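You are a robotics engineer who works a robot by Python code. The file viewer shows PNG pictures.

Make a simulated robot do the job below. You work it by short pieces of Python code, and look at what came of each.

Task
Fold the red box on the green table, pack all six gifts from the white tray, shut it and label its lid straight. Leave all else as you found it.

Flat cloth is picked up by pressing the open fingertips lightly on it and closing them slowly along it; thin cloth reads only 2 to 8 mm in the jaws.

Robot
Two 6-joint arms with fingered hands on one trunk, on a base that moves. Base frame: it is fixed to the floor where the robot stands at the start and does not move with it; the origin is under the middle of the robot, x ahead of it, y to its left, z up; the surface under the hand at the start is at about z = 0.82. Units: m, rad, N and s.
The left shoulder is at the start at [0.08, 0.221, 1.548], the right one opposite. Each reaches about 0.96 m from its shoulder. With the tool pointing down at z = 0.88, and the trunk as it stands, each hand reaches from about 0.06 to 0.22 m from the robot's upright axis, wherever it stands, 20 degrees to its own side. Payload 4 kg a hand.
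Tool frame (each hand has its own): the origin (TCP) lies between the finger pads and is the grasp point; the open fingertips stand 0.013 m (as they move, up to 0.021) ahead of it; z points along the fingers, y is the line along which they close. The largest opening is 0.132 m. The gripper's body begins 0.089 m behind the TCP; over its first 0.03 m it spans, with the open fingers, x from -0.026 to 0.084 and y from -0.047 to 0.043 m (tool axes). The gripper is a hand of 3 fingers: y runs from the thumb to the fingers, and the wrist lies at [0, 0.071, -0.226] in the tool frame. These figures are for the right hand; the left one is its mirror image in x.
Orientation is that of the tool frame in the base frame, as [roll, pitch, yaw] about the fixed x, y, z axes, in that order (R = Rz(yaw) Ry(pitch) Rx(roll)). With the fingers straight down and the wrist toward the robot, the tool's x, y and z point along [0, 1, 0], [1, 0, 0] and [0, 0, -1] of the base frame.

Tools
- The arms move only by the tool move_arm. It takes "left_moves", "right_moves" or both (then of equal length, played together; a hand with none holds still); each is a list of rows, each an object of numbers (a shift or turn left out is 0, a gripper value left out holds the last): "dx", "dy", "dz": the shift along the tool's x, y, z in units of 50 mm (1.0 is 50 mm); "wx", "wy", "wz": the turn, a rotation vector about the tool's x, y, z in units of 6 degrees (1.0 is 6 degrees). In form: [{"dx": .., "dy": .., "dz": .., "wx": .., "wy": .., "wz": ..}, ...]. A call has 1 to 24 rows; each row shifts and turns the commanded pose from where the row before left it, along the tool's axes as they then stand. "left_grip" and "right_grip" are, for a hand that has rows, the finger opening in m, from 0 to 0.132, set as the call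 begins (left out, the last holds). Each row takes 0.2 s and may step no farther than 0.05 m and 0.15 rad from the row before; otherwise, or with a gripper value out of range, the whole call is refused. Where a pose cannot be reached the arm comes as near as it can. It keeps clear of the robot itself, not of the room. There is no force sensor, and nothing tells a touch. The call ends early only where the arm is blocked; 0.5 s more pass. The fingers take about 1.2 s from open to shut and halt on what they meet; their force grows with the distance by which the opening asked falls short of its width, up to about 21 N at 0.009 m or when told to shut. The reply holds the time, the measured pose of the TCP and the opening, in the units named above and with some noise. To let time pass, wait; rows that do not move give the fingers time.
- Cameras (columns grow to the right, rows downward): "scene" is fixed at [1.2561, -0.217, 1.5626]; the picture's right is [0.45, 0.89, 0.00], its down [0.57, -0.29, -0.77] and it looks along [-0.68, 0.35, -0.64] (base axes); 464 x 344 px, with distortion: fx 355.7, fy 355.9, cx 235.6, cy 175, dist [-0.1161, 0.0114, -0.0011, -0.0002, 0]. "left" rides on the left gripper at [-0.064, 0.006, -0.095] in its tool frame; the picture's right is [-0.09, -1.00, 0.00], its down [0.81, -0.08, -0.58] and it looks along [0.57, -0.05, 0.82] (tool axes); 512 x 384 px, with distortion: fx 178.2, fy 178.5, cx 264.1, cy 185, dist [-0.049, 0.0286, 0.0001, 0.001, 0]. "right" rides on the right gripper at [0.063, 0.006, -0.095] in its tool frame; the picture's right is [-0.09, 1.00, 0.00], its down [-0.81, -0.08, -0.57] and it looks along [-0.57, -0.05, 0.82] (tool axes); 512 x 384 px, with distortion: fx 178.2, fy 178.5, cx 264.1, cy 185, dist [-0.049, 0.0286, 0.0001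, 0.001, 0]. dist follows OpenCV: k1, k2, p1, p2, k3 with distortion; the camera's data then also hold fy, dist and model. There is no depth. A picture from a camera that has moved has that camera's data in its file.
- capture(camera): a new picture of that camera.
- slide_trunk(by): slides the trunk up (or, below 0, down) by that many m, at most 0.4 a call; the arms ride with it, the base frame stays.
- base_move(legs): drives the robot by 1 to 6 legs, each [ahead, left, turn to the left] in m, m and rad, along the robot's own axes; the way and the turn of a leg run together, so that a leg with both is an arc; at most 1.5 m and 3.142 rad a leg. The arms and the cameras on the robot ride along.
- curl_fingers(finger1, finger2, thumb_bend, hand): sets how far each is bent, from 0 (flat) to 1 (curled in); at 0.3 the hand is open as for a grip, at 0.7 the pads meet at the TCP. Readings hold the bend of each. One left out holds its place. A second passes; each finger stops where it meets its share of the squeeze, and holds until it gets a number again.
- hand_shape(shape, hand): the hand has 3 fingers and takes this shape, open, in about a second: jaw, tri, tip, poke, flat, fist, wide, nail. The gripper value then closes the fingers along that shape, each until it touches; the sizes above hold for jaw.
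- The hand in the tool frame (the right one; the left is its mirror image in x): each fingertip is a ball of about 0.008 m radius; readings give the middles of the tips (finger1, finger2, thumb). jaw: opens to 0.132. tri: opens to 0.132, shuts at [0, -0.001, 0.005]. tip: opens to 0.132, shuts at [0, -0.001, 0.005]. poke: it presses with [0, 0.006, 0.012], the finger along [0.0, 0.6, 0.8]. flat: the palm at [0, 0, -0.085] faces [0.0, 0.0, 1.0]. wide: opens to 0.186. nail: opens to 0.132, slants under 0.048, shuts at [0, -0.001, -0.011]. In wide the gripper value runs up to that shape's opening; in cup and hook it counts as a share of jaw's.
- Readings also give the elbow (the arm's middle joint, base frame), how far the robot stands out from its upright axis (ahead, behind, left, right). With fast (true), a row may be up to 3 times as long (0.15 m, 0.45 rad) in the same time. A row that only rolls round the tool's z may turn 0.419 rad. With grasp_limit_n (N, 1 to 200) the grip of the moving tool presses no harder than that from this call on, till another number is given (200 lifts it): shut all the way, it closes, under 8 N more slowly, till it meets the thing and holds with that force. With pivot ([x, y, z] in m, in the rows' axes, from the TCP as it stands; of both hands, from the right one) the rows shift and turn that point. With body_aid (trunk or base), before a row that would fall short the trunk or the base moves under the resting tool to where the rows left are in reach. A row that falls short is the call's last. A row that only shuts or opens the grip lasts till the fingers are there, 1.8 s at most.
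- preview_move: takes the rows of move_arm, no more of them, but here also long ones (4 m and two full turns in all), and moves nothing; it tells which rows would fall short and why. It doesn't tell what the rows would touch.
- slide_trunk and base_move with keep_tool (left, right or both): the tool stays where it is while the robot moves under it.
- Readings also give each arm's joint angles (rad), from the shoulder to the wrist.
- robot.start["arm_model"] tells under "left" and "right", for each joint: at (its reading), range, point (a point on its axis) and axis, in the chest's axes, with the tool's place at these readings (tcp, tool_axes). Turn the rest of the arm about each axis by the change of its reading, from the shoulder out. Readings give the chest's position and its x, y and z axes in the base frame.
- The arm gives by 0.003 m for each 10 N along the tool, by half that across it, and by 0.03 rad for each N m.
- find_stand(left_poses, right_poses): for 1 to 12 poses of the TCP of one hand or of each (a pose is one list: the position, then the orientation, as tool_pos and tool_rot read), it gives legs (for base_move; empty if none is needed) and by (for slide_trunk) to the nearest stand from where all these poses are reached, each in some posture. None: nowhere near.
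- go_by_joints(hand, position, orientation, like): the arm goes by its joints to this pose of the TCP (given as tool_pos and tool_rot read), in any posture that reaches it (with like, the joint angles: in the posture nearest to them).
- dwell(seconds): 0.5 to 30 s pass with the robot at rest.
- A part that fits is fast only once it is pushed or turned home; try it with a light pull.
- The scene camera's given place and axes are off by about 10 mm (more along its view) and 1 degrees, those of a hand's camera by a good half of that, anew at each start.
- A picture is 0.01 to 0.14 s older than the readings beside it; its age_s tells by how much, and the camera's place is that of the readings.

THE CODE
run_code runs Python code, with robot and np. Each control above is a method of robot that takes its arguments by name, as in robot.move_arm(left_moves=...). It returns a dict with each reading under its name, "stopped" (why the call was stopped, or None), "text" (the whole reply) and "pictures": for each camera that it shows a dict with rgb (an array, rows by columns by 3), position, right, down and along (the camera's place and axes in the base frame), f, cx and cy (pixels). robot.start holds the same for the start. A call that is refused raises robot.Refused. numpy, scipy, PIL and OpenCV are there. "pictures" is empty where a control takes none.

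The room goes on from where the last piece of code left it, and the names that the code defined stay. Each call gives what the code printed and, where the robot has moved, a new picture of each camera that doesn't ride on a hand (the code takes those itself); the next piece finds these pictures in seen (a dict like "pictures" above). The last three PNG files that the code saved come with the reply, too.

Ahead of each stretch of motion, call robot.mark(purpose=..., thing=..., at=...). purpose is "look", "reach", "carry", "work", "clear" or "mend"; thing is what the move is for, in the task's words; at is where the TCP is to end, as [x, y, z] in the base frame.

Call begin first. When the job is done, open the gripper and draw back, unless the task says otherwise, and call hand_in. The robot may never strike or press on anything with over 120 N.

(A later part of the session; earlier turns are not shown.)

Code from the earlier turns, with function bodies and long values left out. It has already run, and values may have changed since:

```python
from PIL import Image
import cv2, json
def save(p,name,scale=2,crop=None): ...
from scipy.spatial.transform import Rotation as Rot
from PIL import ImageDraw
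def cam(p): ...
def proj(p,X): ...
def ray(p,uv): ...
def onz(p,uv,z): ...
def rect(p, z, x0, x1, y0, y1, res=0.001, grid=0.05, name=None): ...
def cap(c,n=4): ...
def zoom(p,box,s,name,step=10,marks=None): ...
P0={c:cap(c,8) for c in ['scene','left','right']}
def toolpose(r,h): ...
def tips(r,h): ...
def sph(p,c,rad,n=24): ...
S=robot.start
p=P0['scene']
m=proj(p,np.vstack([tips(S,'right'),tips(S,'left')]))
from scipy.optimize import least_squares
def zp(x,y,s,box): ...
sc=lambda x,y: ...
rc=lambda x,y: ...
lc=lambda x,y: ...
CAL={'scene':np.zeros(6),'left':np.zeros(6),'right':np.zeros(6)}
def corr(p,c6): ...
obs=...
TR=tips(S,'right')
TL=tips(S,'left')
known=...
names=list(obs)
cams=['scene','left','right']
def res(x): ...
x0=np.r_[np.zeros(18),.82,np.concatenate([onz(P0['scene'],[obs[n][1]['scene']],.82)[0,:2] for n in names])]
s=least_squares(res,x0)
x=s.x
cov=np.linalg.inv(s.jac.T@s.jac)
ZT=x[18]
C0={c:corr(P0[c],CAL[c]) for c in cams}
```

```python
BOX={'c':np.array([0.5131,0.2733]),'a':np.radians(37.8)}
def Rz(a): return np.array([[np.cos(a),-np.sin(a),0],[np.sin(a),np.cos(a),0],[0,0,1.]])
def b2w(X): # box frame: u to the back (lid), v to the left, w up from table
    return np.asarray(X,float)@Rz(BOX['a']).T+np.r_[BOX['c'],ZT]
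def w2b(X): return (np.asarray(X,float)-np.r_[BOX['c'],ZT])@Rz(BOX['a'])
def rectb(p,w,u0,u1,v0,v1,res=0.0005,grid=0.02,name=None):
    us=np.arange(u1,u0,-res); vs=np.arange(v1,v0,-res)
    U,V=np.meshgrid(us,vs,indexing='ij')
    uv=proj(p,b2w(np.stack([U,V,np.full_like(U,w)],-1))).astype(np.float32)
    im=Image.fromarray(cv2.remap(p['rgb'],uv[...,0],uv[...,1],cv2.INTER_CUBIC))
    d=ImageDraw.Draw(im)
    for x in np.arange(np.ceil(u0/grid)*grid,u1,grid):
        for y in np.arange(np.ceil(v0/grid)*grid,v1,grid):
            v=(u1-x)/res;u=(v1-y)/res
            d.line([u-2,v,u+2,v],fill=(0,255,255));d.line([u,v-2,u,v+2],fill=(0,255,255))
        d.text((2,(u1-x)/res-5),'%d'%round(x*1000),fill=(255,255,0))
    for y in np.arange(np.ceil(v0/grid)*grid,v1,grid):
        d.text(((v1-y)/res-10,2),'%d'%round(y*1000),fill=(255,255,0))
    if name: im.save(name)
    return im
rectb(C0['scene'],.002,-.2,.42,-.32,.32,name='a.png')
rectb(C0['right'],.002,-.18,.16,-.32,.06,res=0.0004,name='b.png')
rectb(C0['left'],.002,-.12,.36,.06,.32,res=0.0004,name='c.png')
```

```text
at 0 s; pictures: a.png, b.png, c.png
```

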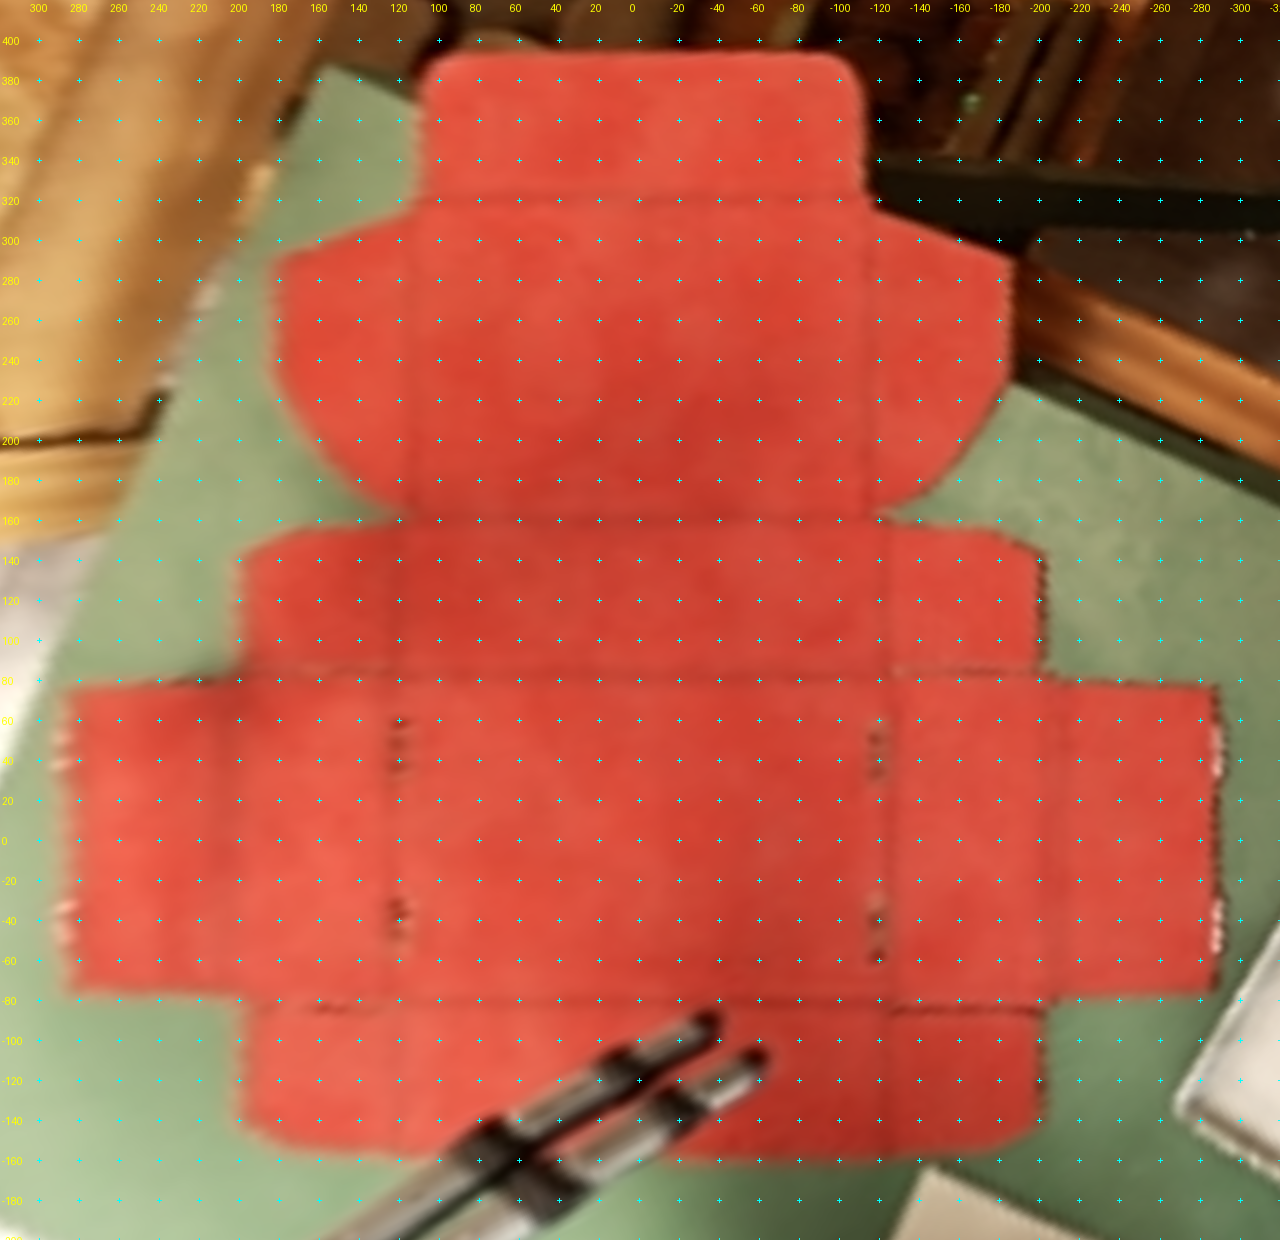

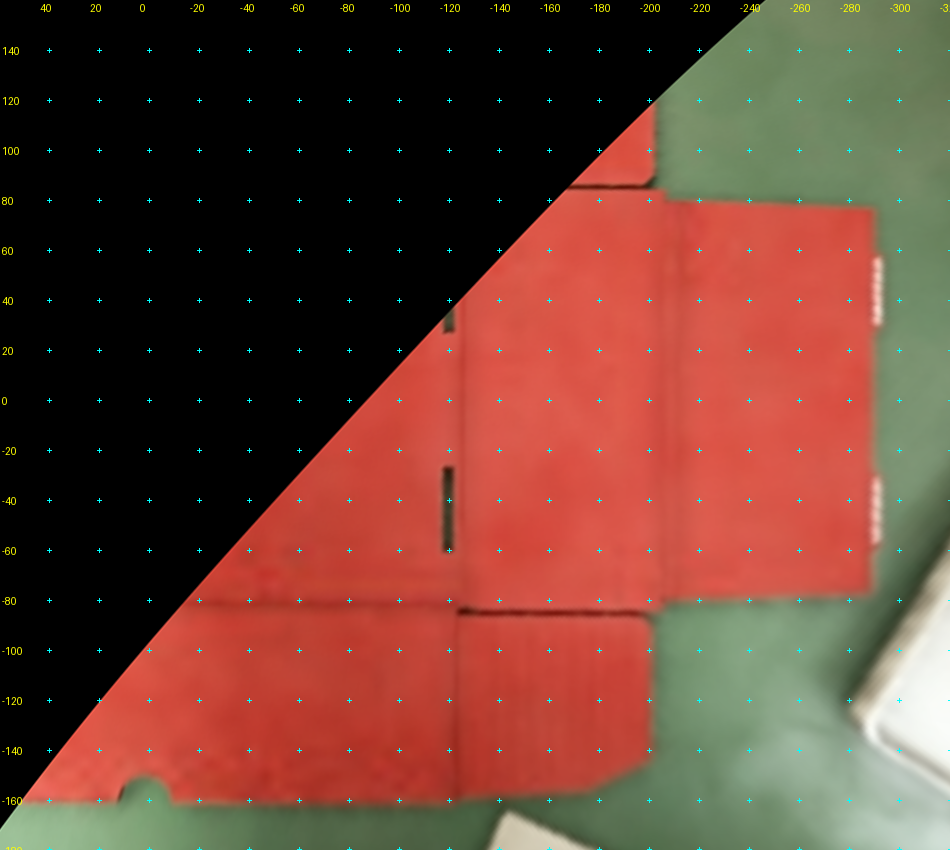

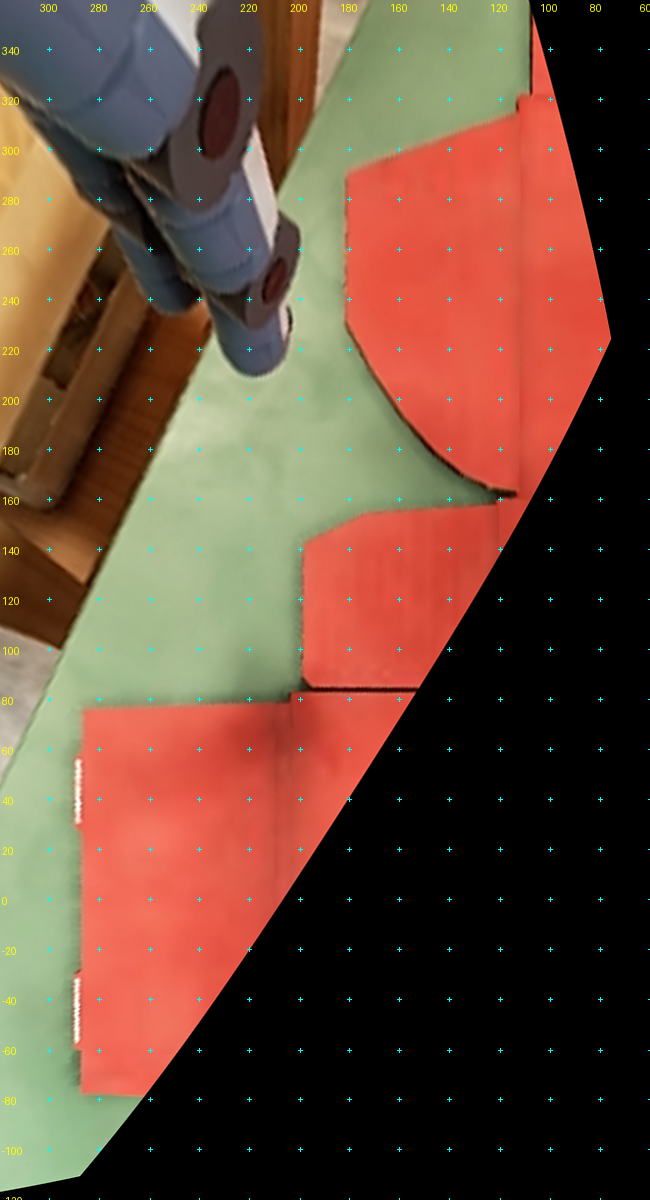

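```python
BOX['c']=b2w([0,-0.001,0])[:2]
AM=robot.start['arm_model']
JI=[0,1,3,4,5,6]
def rodr(a,t):
    K=np.array([[0,-a[2],a[1]],[a[2],0,-a[0]],[-a[1],a[0],0]]); return np.eye(3)+np.sin(t)*K+(1-np.cos(t))*K@K
MOD={}
for h in('left','right'):
    m=AM[h]; ax=np.array(m['axis'])[JI]; ax/=np.linalg.norm(ax,axis=1)[:,None]
    Rt=np.array(m['tool_axes']).T; U,_,V=np.linalg.svd(Rt)
    MOD[h]=dict(q0=np.array(m['at'])[JI],rng=np.array(m['range'])[JI],pt=np.array(m['point'])[JI],ax=ax,tcp=np.array(m['tcp']),R=U@V)
def fk(h,q,chest):
    m=MOD[h]; cp,cR=chest; R=cR.copy(); t=np.array(cp,float); pts=[];axs=[]
    for i in range(6):
        pts.append(R@m['pt'][i]+t); axs.append(R@m['ax'][i])
        Ri=rodr(m['ax'][i],q[i]-m['q0'][i]); t=t+R@(m['pt'][i]-Ri@m['pt'][i]); R=R@Ri
    return R@m['tcp']+t,R@m['R'],np.array(pts),np.array(axs)
def chest_of(r):
    A=np.array(r['chest axes']).T; U,_,V=np.linalg.svd(A); return np.array(r['chest position']),U@V
def q_of(r,h): return np.array(r[h+'_joint angles'])[JI]
for h in('left','right'):
    p,R,pts,axs=fk(h,q_of(S,h),chest_of(S)); print(p,S[h+'_tool_pos'],Rot.from_matrix(R).as_euler('xyz'),pts[2],S[h+'_elbow'])
    print((pts[4]-p)@R,(pts[5]-p)@R,axs[5]@R)
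zoom(C0['scene'],(0,90,240,344),5,'a.png')
zoom(C0['right'],(0,120,440,384),3,'b.png',20)
```

```text
[0.4259 0.5484 0.9212] [0.4291, 0.5502, 0.9182] [ 3.1396 -0.0009  1.5717] [0.2331 0.3412 1.2268] [0.2336, 0.3431, 1.2246]
[-0.      0.0706 -0.2256] [-0.      0.0257 -0.172 ] [ 0.      0.6428 -0.766 ]
[0.5581 0.0844 0.9996] [0.5621, 0.0866, 0.9967] [ 3.1404 -0.0004  1.5715] [ 0.3385 -0.0771  1.3158] [0.3402, -0.0749, 1.318]
[ 0.      0.0708 -0.2256] [-0.      0.0257 -0.172 ] [-0.     -0.6428  0.766 ]
at 0 s; pictures: a.png, b.png
```

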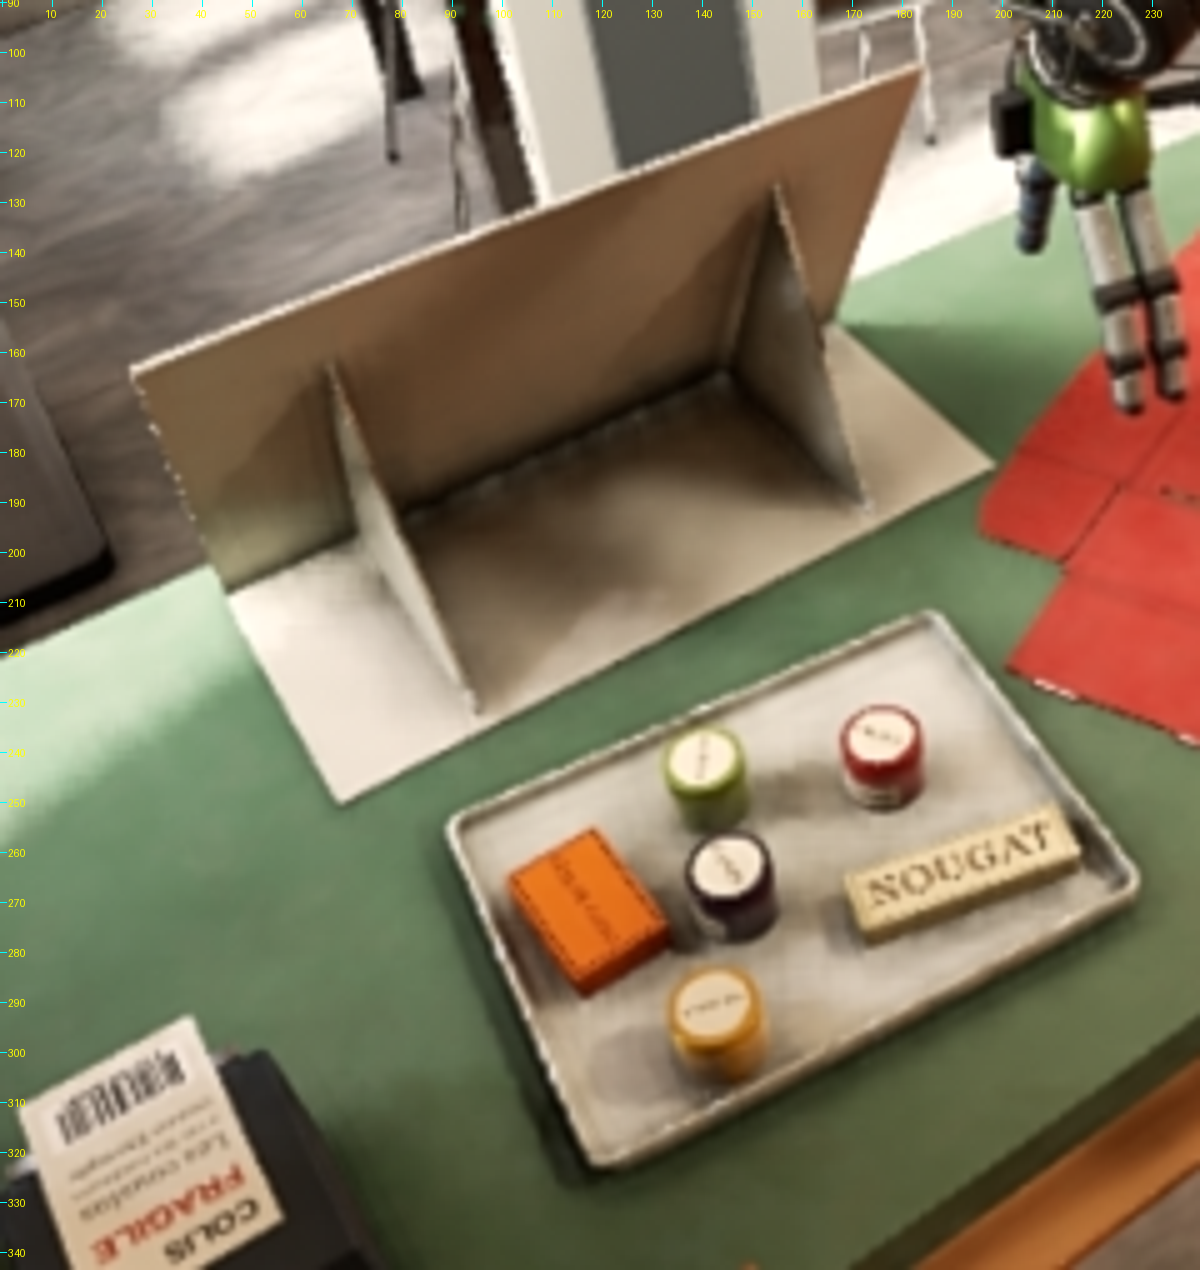

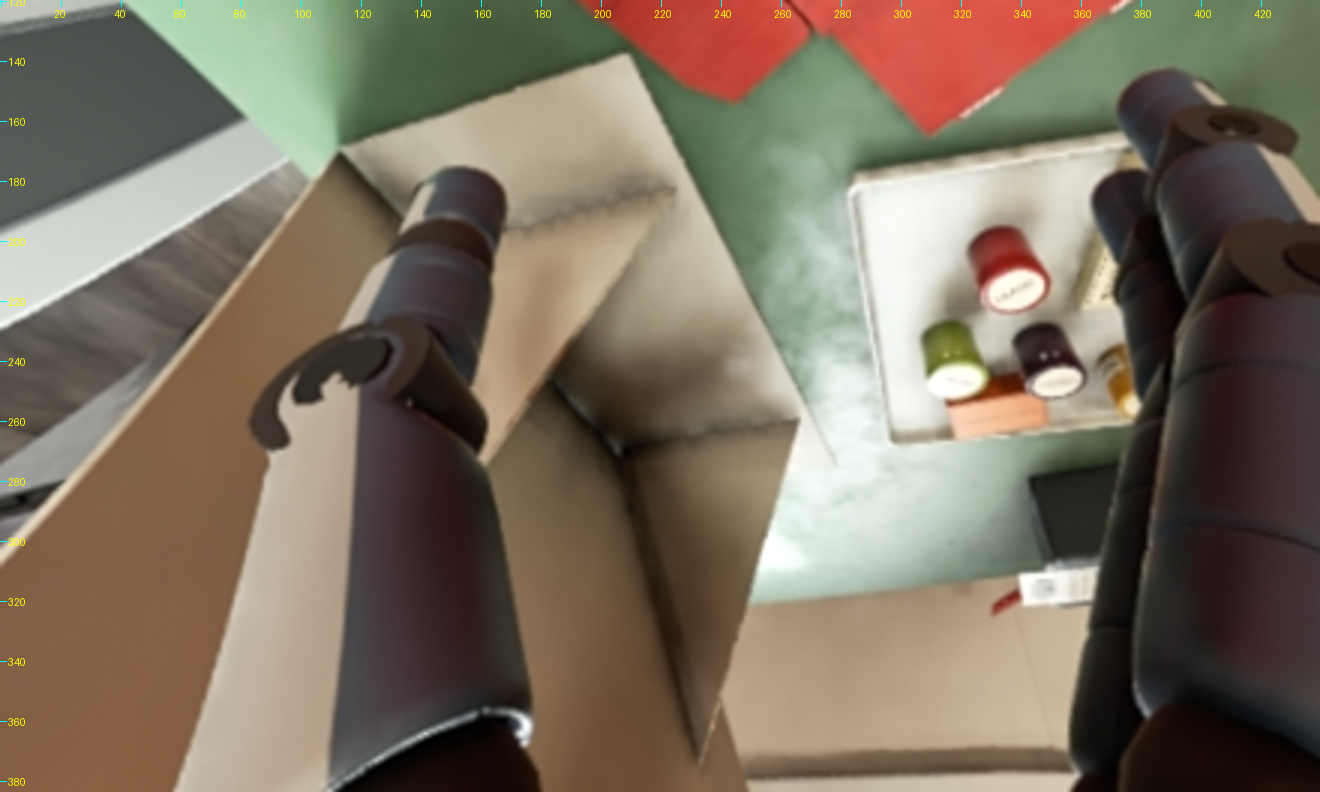

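```python
def tri(*obs):
    A=np.zeros((3,3));b=np.zeros(3);L=[]
    for p,uv in obs:
        c,d=ray(p,[uv]);d=d[0];M=np.eye(3)-np.outer(d,d);A+=M;b+=M@c;L.append((c,M))
    X=np.linalg.solve(A,b); return X,round(max(np.linalg.norm(M@(X-c)) for c,M in L),4)
s5=lambda x,y:zp(x,y,5,(0,90)); r3=lambda x,y:zp(x,y,3,(0,120))
for n,a,b in [('stand near L',(838,322),(341,151)),('stand far R',(341,804),(836,463)),('gusset R top',(330,362),(702,765)),('gusset R toe',(480,712),(798,420)),
 ('red jar top',(882,738),(1015,291)),('green top',(705,760),(956,381)),('purple top',(728,867),(1055,381)),('label near L',(190,1015),(1021,572)),('label near R',(17,1103),(1021,605)),('printer top corner',(265,1051),(1047,563)),('tray nl',(932,608),(850,178)),('tray nr',(445,822),(890,445)),('orange top nl',(593,828),(948,402))]:
    X,e=tri((C0['scene'],s5(*a)),(C0['right'],r3(*b))); print(n,X,e,'box',w2b(X))
A=onz(C0['scene'],[s5(838,322),s5(997,464),s5(341,804),s5(228,597)],ZT+.003); print(A)
d=A[1]-A[0]; nrm=np.array([-d[1],d[0],0]); nrm/=np.linalg.norm(nrm)
for uv,P_ in((s5(921,66),A[0]),(s5(130,369),A[3])):
    c,dd=ray(C0['scene'],[uv]); t=((P_-c)@nrm)/(dd[0]@nrm); X=c+t*dd[0]; print('top',X,w2b(X))
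```

```text
stand near L [0.2876 0.0186 0.824 ] 0.0016 box [-0.3343 -0.062   0.0047]
stand far R [ 0.5633 -0.3513  0.8202] 0.0004 box [-0.3432 -0.5233  0.0009]
gusset R top [ 0.4773 -0.2826  1.0301] 0.0002 box [-0.369  -0.4163  0.2108]
gusset R toe [ 0.5335 -0.2711  0.8232] 0.001 box [-0.3175 -0.4417  0.0039]
red jar top [ 0.678  -0.0863  0.8616] 0.0016 box [-0.0901 -0.3843  0.0423]
green top [ 0.6514 -0.1712  0.8611] 0.0019 box [-0.1631 -0.435   0.0418]
purple top [ 0.72   -0.1789  0.8606] 0.001 box [-0.1136 -0.4831  0.0413]
label near L [ 0.7234 -0.4156  0.8944] 0.0007 box [-0.2561 -0.6722  0.0751]
label near R [ 0.7361 -0.4911  0.8951] 0.0008 box [-0.2923 -0.7397  0.0758]
printer top corner [ 0.746  -0.3912  0.8918] 0.0056 box [-0.2233 -0.6668  0.0725]
tray nl [ 0.5815 -0.0212  0.8327] 0.0022 box [-0.1265 -0.2736  0.0134]
tray nr [ 0.6115 -0.3005  0.8336] 0.0002 box [-0.274  -0.5127  0.0143]
orange top nl [ 0.6541 -0.2314  0.84  ] 0.001 box [-0.198  -0.4842  0.0207]
[[ 0.2878  0.0191  0.8223]
 [ 0.472   0.061   0.8223]
 [ 0.5657 -0.3508  0.8223]
 [ 0.3785 -0.3932  0.8223]]
top [0.4278 0.0509 1.0817] [-0.2037 -0.1224  0.2624]
top [ 0.5325 -0.3581  1.0923] [-0.3717 -0.5098  0.273 ]
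at 0 s; pictures: none, as the robot has not moved
```

```python
zoom(C0['scene'],(70,0,270,140),6,'a.png')
zoom(C0['scene'],(290,60,464,344),4,'b.png')
def vline(p,uv):
    c,d=ray(p,[uv]); return c[:2],d[0,:2]/np.linalg.norm(d[0,:2])
def isect(a,b):
    t=np.linalg.solve(np.c_[a[1],-b[1]],b[0]-a[0]); return a[0]+t[0]*a[1]
for n,a,b in [('dark right edge',s5(612,150),r3(120,180)),('white right edge',s5(535,190),r3(150,250)),('dark left edge',s5(748,100),r3(20,25))]:
    print(n,isect(vline(C0['scene'],a),vline(C0['right'],b)))
TA=np.radians(12.9)
def w2t(X): X=np.asarray(X,float); return X@Rz(TA)
print('leg foot',w2t(onz(C0['scene'],[(329.5,305)],0)))
print('table corners',w2t(onz(C0['scene'],[sc(490,57),sc(1243,491),s5(0,660),s5(850,1268)],ZT)))
print('island',tri((C0['scene'],(339.5,97)),(C0['left'],(307,205))))
```

```text
dark right edge [-0.0707 -0.063 ]
white right edge [-0.0815 -0.1307]
dark left edge [-0.0905  0.0603]
leg foot [[0.8131 0.4164 0.    ]]
table corners [[ 0.2468  0.4599  0.8193]
 [ 0.8468  0.4575  0.8193]
 [ 0.2416 -0.5954  0.8193]
 [ 0.8455 -0.3887  0.8193]]
island (array([0.4133, 0.5925, 0.9487]), np.float64(0.0376))
at 0 s; pictures: a.png, b.png
```

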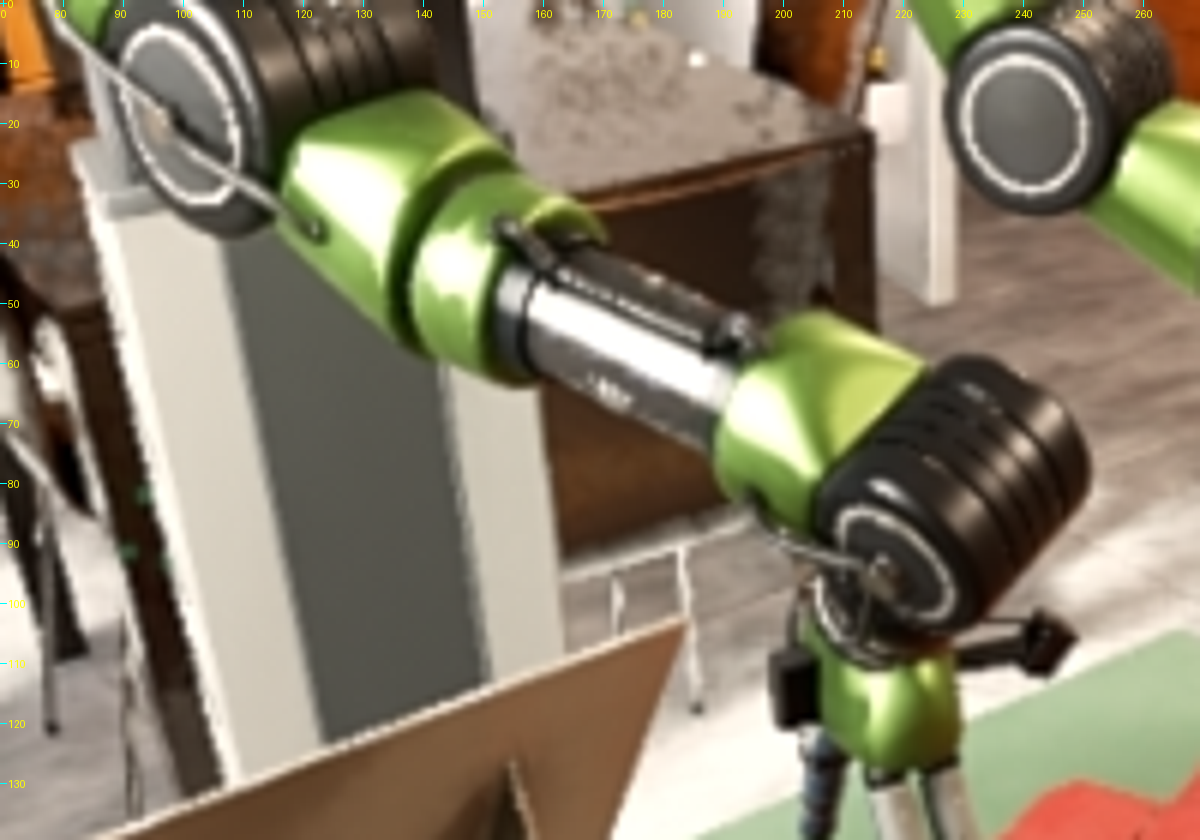

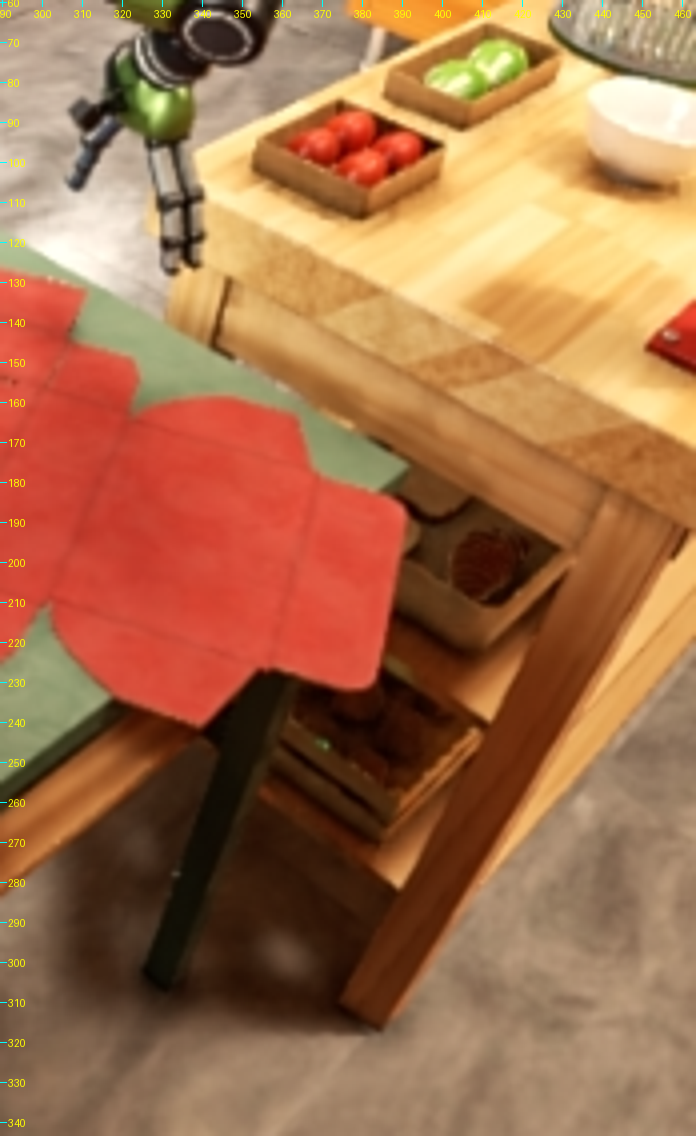

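```python
print('island',[tri((C0['scene'],(339.5,97)),(C0['left'],uv)) for uv in [(318,247),(320,243),(316,252)]])
def ik(h,p,R,chest,q,it=60):
    q=np.array(q,float); rng=MOD[h]['rng']
    for i in range(it):
        pp,RR,pts,axs=fk(h,q,chest)
        e=np.r_[p-pp,0.25*Rot.from_matrix(R@RR.T).as_rotvec()]
        if np.linalg.norm(e)<1e-5: break
        J=np.vstack([np.cross(axs,pp-pts).T,0.25*axs.T])
        dq=J.T@np.linalg.solve(J@J.T+1e-4*np.eye(6),e); m=np.abs(dq).max()
        if m>0.4: dq*=0.4/m
        q=np.clip(q+dq,rng[:,0],rng[:,1])
    return q,np.linalg.norm(e)
def chest_at(x,y,a,z): return np.array([x,y,z])+Rz(a)@[0.004,0.003,0],Rz(a)@chest_of(S)[1]
def wrap(a): return (a+np.pi)%(2*np.pi)-np.pi
def ik_all(h,p,R,chest):
    # analytic seeds: elbow down, two wrist branches
    m=MOD[h]; cp,cR=chest; W=p+R@[0,0.0707,-0.2256]; Wc=(W-cp)@cR
    sh=m['pt'][1]; d=Wc-sh; d0=m['pt'][4]-sh
    s=1 if h=='left' else -1
    q=m['q0'].copy(); q[0]+=s*wrap(np.arctan2(d[1],d[0])-np.arctan2(d0[1],d0[0]))
    for i in range(40):
        _,_,pts,axs=fk(h,q,chest); e=W-pts[4]; J=np.cross(axs[:3],pts[4]-pts[:3]).T
        dq=J.T@np.linalg.solve(J@J.T+1e-4*np.eye(3),e); mm=np.abs(dq).max()
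        if mm>.4:dq*=.4/mm
        q[:3]=np.clip(q[:3]+dq,m['rng'][:3,0],m['rng'][:3,1])
        if np.linalg.norm(e)<1e-5:break
    if np.linalg.norm(e)>2e-3: return []
    qq=q.copy(); qq[3:]=0; _,R0,pts,axs=fk(h,qq,chest)
    a3,a4,a5=axs[3:]; out=[]; D=R@R0.T; tgt=D@a5
    b=np.arccos(np.clip(tgt@a5,-1,1))
    for q4 in(b,-b):
        v=rodr(a4,q4)@a5; vp=v-a3*(v@a3); tp=tgt-a3*(tgt@a3)
        q3=np.arctan2(np.cross(vp,tp)@a3,vp@tp)
        E=(rodr(a3,q3)@rodr(a4,q4)).T@D; q5=Rot.from_matrix(E).as_rotvec()@a5
        out.append(np.r_[q[:3],q3,q4,q5])
    return out
def margin(h,q): r=MOD[h]['rng']; return min((q-r[:,0]).min(),(r[:,1]-q).min())
def Rb(yaw,tilt=0,roll=0):
    # tool in the box frame. yaw 0: thumb toward +u (fingers on the near side); yaw +90: thumb toward +v.
    # tilt>0: tool z leans toward the thumb side (wrist goes out on the finger side); roll about tool y
    R0=np.array([[0,-1,0],[-1,0,0],[0,0,-1.]]).T
    return Rz(BOX['a']+np.radians(yaw))@R0@rodr([1,0,0],np.radians(tilt))@rodr([0,1,0],np.radians(roll))
print(Rb(0,30).T@Rz(BOX['a']))
STAND=np.array([[0.288,0.019,0.822],[0.378,-0.393,0.822],[0.525,-0.36,1.09],[0.433,0.052,1.088]])
SP=np.array([(STAND[0]*(1-a)+STAND[1]*a)*(1-b)+(STAND[3]*(1-a)+STAND[2]*a)*b for a in np.linspace(0,1,30) for b in np.linspace(0,1,20)]+
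  [np.array(t0)*(1-a)+np.array(t1)*a for t0,t1 in(([0.4773,-0.2826,1.03],[0.5335,-0.2711,0.823]),([0.42,-0.037,1.03],[0.477,-0.025,0.823])) for a in np.linspace(0,1,15)])
def caps(h,q,chest):
    p,R,pts,axs=fk(h,q,chest); s=1 if h=='right' else -1; T=lambda v:p+R@np.array(v)
    return [(pts[1],pts[2],.06),(pts[2]-axs[2]*.04,pts[2]+axs[2]*.04,.058),(pts[2],pts[4],.047),(pts[4]-axs[4]*.035,pts[4]+axs[4]*.035,.052),(pts[4],T([0,.01,-.15]),.042),(T([0,0,-.15]),T([0,0,-.11]),.042),(T([0,0,-.12]),T([s*.068,.006,-.102]),.02)]
def segpts(a,b,X):
    d=b-a;t=np.clip((X-a)@d/(d@d),0,1);return np.linalg.norm(X-a-t[:,None]*d,axis=1).min()
def clear_pts(h,q,chest,X): return min(segpts(a,b,X)-r for a,b,r in caps(h,q,chest))
def t2w(X): return np.asarray(X,float)@Rz(TA).T
poses=[('left','scoopF',(-.14,.05,.005),(0,15)),('right','hold',(.02,-.04,.012),(0,0)),('right','hold45',(.02,-.04,.012),(45,0)),('right','hold-45',(.02,-.04,.012),(-45,0)),
('right','scoopR fing',(0,-.27,.005),(90,15)),('right','scoopR thumb',(0,-.27,.005),(-90,-15)),('right','pinchR',(0,-.12,.03),(90,0)),('right','pinchR-',(0,-.12,.03),(-90,0)),
('left','scoopL fing',(0,.27,.005),(-90,15)),('left','pinchL',(0,.12,.03),(-90,0)),('left','pinchL+',(0,.12,.03),(90,0)),
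('right','earB',(.11,-.17,.04),(0,15)),('left','earB',(.11,.17,.04),(0,15)),('right','earF',(-.11,-.17,.04),(90,0)),('right','earF0',(-.11,-.17,.04),(0,0)),('right','lid',(.26,-.15,.0),(45,45))]
def evalstand(t,s,a,z,poses=poses):
    X=t2w([t,s,0]); ch=chest_at(X[0],X[1],np.radians(a),z); print('stand',X[:2],a,z)
    for h,n,pb,o in poses:
        sol=ik_all(h,b2w(pb),Rb(*o),ch)
        print('  ',h,n,[(np.round(q,2).tolist(),round(margin(h,q),2)) for q in sol], round(clear_pts(h,sol[0],ch,SP),3) if sol else None)
evalstand(.12,0.02,30,1.55)
evalstand(.12,0.05,20,1.5)
```

```text
island [(array([0.3445, 0.6944, 0.8919]), np.float64(0.0189)), (array([0.3437, 0.6917, 0.8907]), np.float64(0.0217)), (array([0.3459, 0.6967, 0.8944]), np.float64(0.0156))]
[[-0.    -1.     0.   ]
 [-0.866 -0.    -0.5  ]
 [ 0.5   -0.    -0.866]]
stand [0.1125 0.0463] 30 1.55
   left scoopF [([-1.09, -0.28, 1.49, 2.09, 1.09, 1.69], np.float64(0.77)), ([-1.09, -0.28, 1.49, -1.05, -1.09, -1.45], np.float64(0.78))] 0.102
   right hold [([-0.47, 0.04, 1.28, 2.8, 0.68, 0.52], np.float64(0.06)), ([-0.47, 0.04, 1.28, -0.34, -0.68, -2.62], np.float64(0.38))] -0.003
   right hold45 [([-0.33, 0.06, 1.26, -2.61, 0.79, -0.87], np.float64(0.25)), ([-0.33, 0.06, 1.26, 0.53, -0.79, 2.27], np.float64(0.73))] -0.015
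   right hold-45 [([-0.56, 0.15, 1.14, 2.41, 1.13, 1.48], np.float64(0.45)), ([-0.56, 0.15, 1.14, -0.73, -1.13, -1.66], np.float64(0.87))] 0.025
   right scoopR fing [([0.39, 0.43, 0.63, -2.35, 1.65, -2.28], np.float64(0.36)), ([0.39, 0.43, 0.63, 0.79, -1.65, 0.86], np.float64(0.36))] 0.073
   right scoopR thumb [([0.1, 0.16, 1.14, 2.69, 1.23, 1.47], np.float64(0.17)), ([0.1, 0.16, 1.14, -0.45, -1.23, -1.67], np.float64(0.77))] 0.016
   right pinchR [([-0.07, 0.12, 1.25, -2.44, 1.46, -1.76], np.float64(0.42)), ([-0.07, 0.12, 1.25, 0.7, -1.46, 1.38], np.float64(0.55))] 0.01
   right pinchR- [([-0.41, 0.16, 1.2, 2.47, 1.57, 1.92], np.float64(0.39)), ([-0.41, 0.16, 1.2, -0.67, -1.57, -1.23], np.float64(0.43))] 0.012
   left scoopL fing [([0.47, 0.06, 1.16, -2.26, 1.63, -2.05], np.float64(0.38)), ([0.47, 0.06, 1.16, 0.89, -1.63, 1.09], np.float64(0.38))] 0.341
   left pinchL [([-0.1, -0.03, 1.42, -2.43, 1.28, -1.51], np.float64(0.43)), ([-0.1, -0.03, 1.42, 0.71, -1.28, 1.64], np.float64(0.73))] 0.283
   left pinchL+ [([-0.44, 0.13, 1.23, 2.56, 1.75, 2.16], np.float64(0.25)), ([-0.44, 0.13, 1.23, -0.58, -1.75, -0.99], np.float64(0.25))] 0.185
   right earB [([-0.12, 0.08, 1.24, -3.1, 0.36, -0.06], np.float64(-0.23)), ([-0.12, 0.08, 1.24, 0.05, -0.36, 3.09], np.float64(-0.08))] -0.004
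   left earB [([-0.17, -0.04, 1.38, 2.56, 0.47, 0.71], np.float64(0.3)), ([-0.17, -0.04, 1.38, -0.58, -0.47, -2.43], np.float64(0.57))] 0.268
   right earF [([0.12, -0.17, 1.59, -2.47, 1.62, -1.87], np.float64(0.39)), ([0.12, -0.17, 1.59, 0.67, -1.62, 1.28], np.float64(0.39))] -0.016
   right earF0 [([-0.1, -0.38, 1.75, -3.11, 0.68, -0.05], np.float64(-0.24)), ([-0.1, -0.38, 1.75, 0.04, -0.68, 3.09], np.float64(-0.09))] -0.038
   right lid [] None
stand [0.1058 0.0755] 20 1.5
   left scoopF [([-1.12, -0.35, 1.7, 2.15, 1.33, 1.67], np.float64(0.68)), ([-1.12, -0.35, 1.7, -0.99, -1.33, -1.47], np.float64(0.68))] 0.102
   right hold [([-0.57, 0.06, 1.41, 2.92, 0.8, 0.36], np.float64(-0.05)), ([-0.57, 0.06, 1.41, -0.23, -0.8, -2.79], np.float64(0.22))] -0.003
   right hold45 [([-0.43, 0.09, 1.38, -2.63, 0.95, -0.85], np.float64(0.23)), ([-0.43, 0.09, 1.38, 0.51, -0.95, 2.29], np.float64(0.71))] -0.032
   right hold-45 [([-0.67, 0.16, 1.29, 2.47, 1.2, 1.31], np.float64(0.4)), ([-0.67, 0.16, 1.29, -0.68, -1.2, -1.83], np.float64(0.8))] 0.023
   right scoopR fing [([0.22, 0.45, 0.76, -2.34, 1.76, -2.18], np.float64(0.25)), ([0.22, 0.45, 0.76, 0.8, -1.76, 0.96], np.float64(0.25))] 0.03
   right scoopR thumb [([-0.04, 0.21, 1.23, 2.71, 1.34, 1.38], np.float64(0.15)), ([-0.04, 0.21, 1.23, -0.43, -1.34, -1.76], np.float64(0.67))] -0.017
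   right pinchR [([-0.19, 0.17, 1.34, -2.45, 1.59, -1.7], np.float64(0.41)), ([-0.19, 0.17, 1.34, 0.69, -1.59, 1.44], np.float64(0.41))] -0.021
   right pinchR- [([-0.52, 0.18, 1.31, 2.46, 1.64, 1.78], np.float64(0.36)), ([-0.52, 0.18, 1.31, -0.68, -1.64, -1.36], np.float64(0.36))] -0.005
   left scoopL fing [([0.68, -0.12, 1.51, -2.25, 1.76, -1.94], np.float64(0.25)), ([0.68, -0.12, 1.51, 0.89, -1.76, 1.2], np.float64(0.25))] 0.311
   left pinchL [([0.02, -0.17, 1.71, -2.46, 1.36, -1.37], np.float64(0.4)), ([0.02, -0.17, 1.71, 0.68, -1.36, 1.78], np.float64(0.65))] 0.283
   left pinchL+ [([-0.35, 0.0, 1.53, 2.56, 1.94, 2.13], np.float64(0.06)), ([-0.35, 0.0, 1.53, -0.58, -1.94, -1.02], np.float64(0.06))] 0.186
   right earB [([-0.24, 0.12, 1.34, -3.02, 0.51, -0.15], np.float64(-0.16)), ([-0.24, 0.12, 1.34, 0.12, -0.51, 2.99], np.float64(0.01))] -0.033
   left earB [([-0.06, -0.19, 1.68, 2.61, 0.63, 0.66], np.float64(0.25)), ([-0.06, -0.19, 1.68, -0.53, -0.63, -2.48], np.float64(0.52))] 0.267
   right earF [([-0.01, -0.11, 1.68, -2.47, 1.76, -1.8], np.float64(0.25)), ([-0.01, -0.11, 1.68, 0.68, -1.76, 1.34], np.float64(0.25))] -0.036
   right earF0 [([-0.19, -0.33, 1.87, -3.04, 0.85, -0.16], np.float64(-0.18)), ([-0.19, -0.33, 1.87, 0.1, -0.85, 2.98], np.float64(0.02))] -0.045
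   right lid [] None
at 0 s; pictures: none, as the robot has not moved
```

```python
def Rh(head,tilt=0,roll=0):
    # head: box-frame direction (deg) from the thumb to the fingers; tilt>0: fingers point that way, thumb underneath
    return Rb(head+180,-tilt,roll)
THUMB=np.array([0,-0.075,0.004]); SHUT=np.array([0,0,0.005])
def pose_of(pb,R,pt): return b2w(pb)-R@np.asarray(pt),R
PL=[('left','scoopF',(-.165,.06,.01),Rh(0,55),THUMB),('left','overF',(-.04,.06,.06),Rh(0,55),THUMB),
('right','hold',(.02,-.09,.01),Rh(70,20),SHUT),('right','hold2',(.04,-.255,.01),Rh(90,20),SHUT),
('left','lid',(.2,.16,.01),Rh(-55,55),THUMB),('left','lid2',(.2,.1,.03),Rh(-70,55),THUMB),('left','earB',(.09,.17,.04),Rh(-90,40),THUMB),
('left','scoopL',(0,.29,.01),Rh(-90,55),THUMB),('left','pinchL',(0,.12,.03),Rh(-90,0),SHUT),('left','topL',(0,.13,.14),Rh(-90,50),THUMB),
('right','scoopR',(0,-.29,.01),Rh(90,55),THUMB),('right','pinchR',(0,-.12,.03),Rh(90,0),SHUT),('right','earF',(-.09,-.17,.04),Rh(90,45),THUMB),('right','earF2',(-.035,-.1,.04),Rh(90,45),THUMB),('right','earB',(.09,-.17,.04),Rh(90,45),THUMB),
('right','jar',(-.09,-.384,.03),Rh(45,10),SHUT),('right','orange',(-.2,-.52,.015),Rh(45,10),SHUT),('right','jarY',(-.07,-.55,.03),Rh(45,10),SHUT),('right','put',(0,.06,.03),Rh(70,10),SHUT)]
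def score(t,s,a,z,PL=PL,show=False):
    X=t2w([t,s,0]); ch=chest_at(X[0],X[1],np.radians(a),z); out=[]
    for h,n,pb,R,pt in PL:
        sol=ik_all(h,*pose_of(pb,R,pt),ch)
        if not sol: out.append((n,-1,-1)); 
        else:
            q=sol[1]; out.append((n,round(margin(h,q),2),round(clear_pts(h,q,ch,SP),3)))
        if show: print(h,out[-1],np.round(q,2) if sol else None)
    return out
rows=[]
for t in(.1,.15,.2):
  for s in(-.04,.02,.08):
    for a in(15,25,35):
      for z in(1.53,1.58):
        o=score(t,s,a,z); bad=[n for n,m,c in o if m<0.03]; cl=min((c,n) for n,m,c in o if m>-1)
        rows.append((len(bad),-cl[0],t,s,a,z,cl[1],bad))
for r in sorted(rows)[:20]: print(r)
```

```text
(0, np.float64(-0.023), 0.2, 0.02, 35, 1.58, 'pinchR', [])
(0, np.float64(-0.022), 0.15, 0.02, 35, 1.58, 'orange', [])
(0, np.float64(-0.022), 0.15, 0.08, 25, 1.58, 'earF', [])
(0, np.float64(-0.022), 0.15, 0.08, 35, 1.58, 'hold', [])
(0, np.float64(-0.022), 0.2, 0.08, 15, 1.58, 'earF', [])
(0, np.float64(-0.021), 0.2, 0.08, 25, 1.58, 'hold', [])
(0, np.float64(-0.02), 0.2, 0.08, 35, 1.58, 'hold', [])
(0, np.float64(-0.019), 0.15, 0.02, 15, 1.58, 'orange', [])
(0, np.float64(-0.019), 0.15, 0.02, 25, 1.58, 'orange', [])
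(0, np.float64(-0.018), 0.2, 0.02, 25, 1.58, 'orange', [])
(0, np.float64(-0.016), 0.2, -0.04, 35, 1.58, 'orange', [])
(0, np.float64(-0.016), 0.2, 0.02, 15, 1.58, 'orange', [])
(0, np.float64(-0.014), 0.15, -0.04, 35, 1.58, 'orange', [])
(0, np.float64(-0.012), 0.2, -0.04, 25, 1.58, 'orange', [])
(0, np.float64(-0.001), 0.1, 0.08, 25, 1.53, 'earF', [])
(0, np.float64(0.001), 0.1, 0.08, 35, 1.53, 'hold', [])
(0, np.float64(0.003), 0.15, 0.08, 15, 1.53, 'orange', [])
(0, np.float64(0.008), 0.1, 0.02, 25, 1.53, 'orange', [])
(0, np.float64(0.008), 0.1, 0.02, 35, 1.53, 'orange', [])
(0, np.float64(0.008), 0.15, 0.08, 25, 1.53, 'hold', [])
at 0 s; pictures: none, as the robot has not moved
```

```python
def toolview(p,r,h,x=0.0,yr=(-.11,.11),zr=(-.11,.03),res=0.0002,name=None):
    t,R=toolpose(r,h); ys=np.arange(yr[0],yr[1],res); zs=np.arange(zr[0],zr[1],res)
    Z,Y=np.meshgrid(zs,ys,indexing='ij'); X=np.stack([np.full_like(Y,x),Y,Z],-1)@R.T+t
    uv=proj(p,X).astype(np.float32); im=Image.fromarray(cv2.remap(p['rgb'],uv[...,0],uv[...,1],cv2.INTER_CUBIC)); d=ImageDraw.Draw(im)
    for y in np.arange(np.ceil(yr[0]*100)/100,yr[1],.01):
        for z in np.arange(np.ceil(zr[0]*100)/100,zr[1],.01):
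            a=(y-yr[0])/res;b=(z-zr[0])/res; d.line([a-2,b,a+2,b],fill=(0,255,255));d.line([a,b-2,a,b+2],fill=(0,255,255))
        d.text(((y-yr[0])/res-8,2),'%d'%round(y*1000),fill=(255,255,0))
    for z in np.arange(np.ceil(zr[0]*100)/100,zr[1],.01): d.text((2,(z-zr[0])/res-5),'%d'%round(z*1000),fill=(255,255,0))
    for f in r[h+'_fingertips']:
        a=(f[1]-yr[0])/res;b=(f[2]-zr[0])/res;k=.008/res; d.ellipse([a-k,b-k,a+k,b+k],outline=(255,0,0))
    if name: im.save(name)
    return im
toolview(C0['left'],S,'left',name='a.png')
toolview(C0['scene'],S,'left',zr=(-.16,.03),name='b.png')
zoom(C0['left'],(340,160,420,260),10,'c.png')
```

```text
at 0 s; pictures: a.png, b.png, c.png
```

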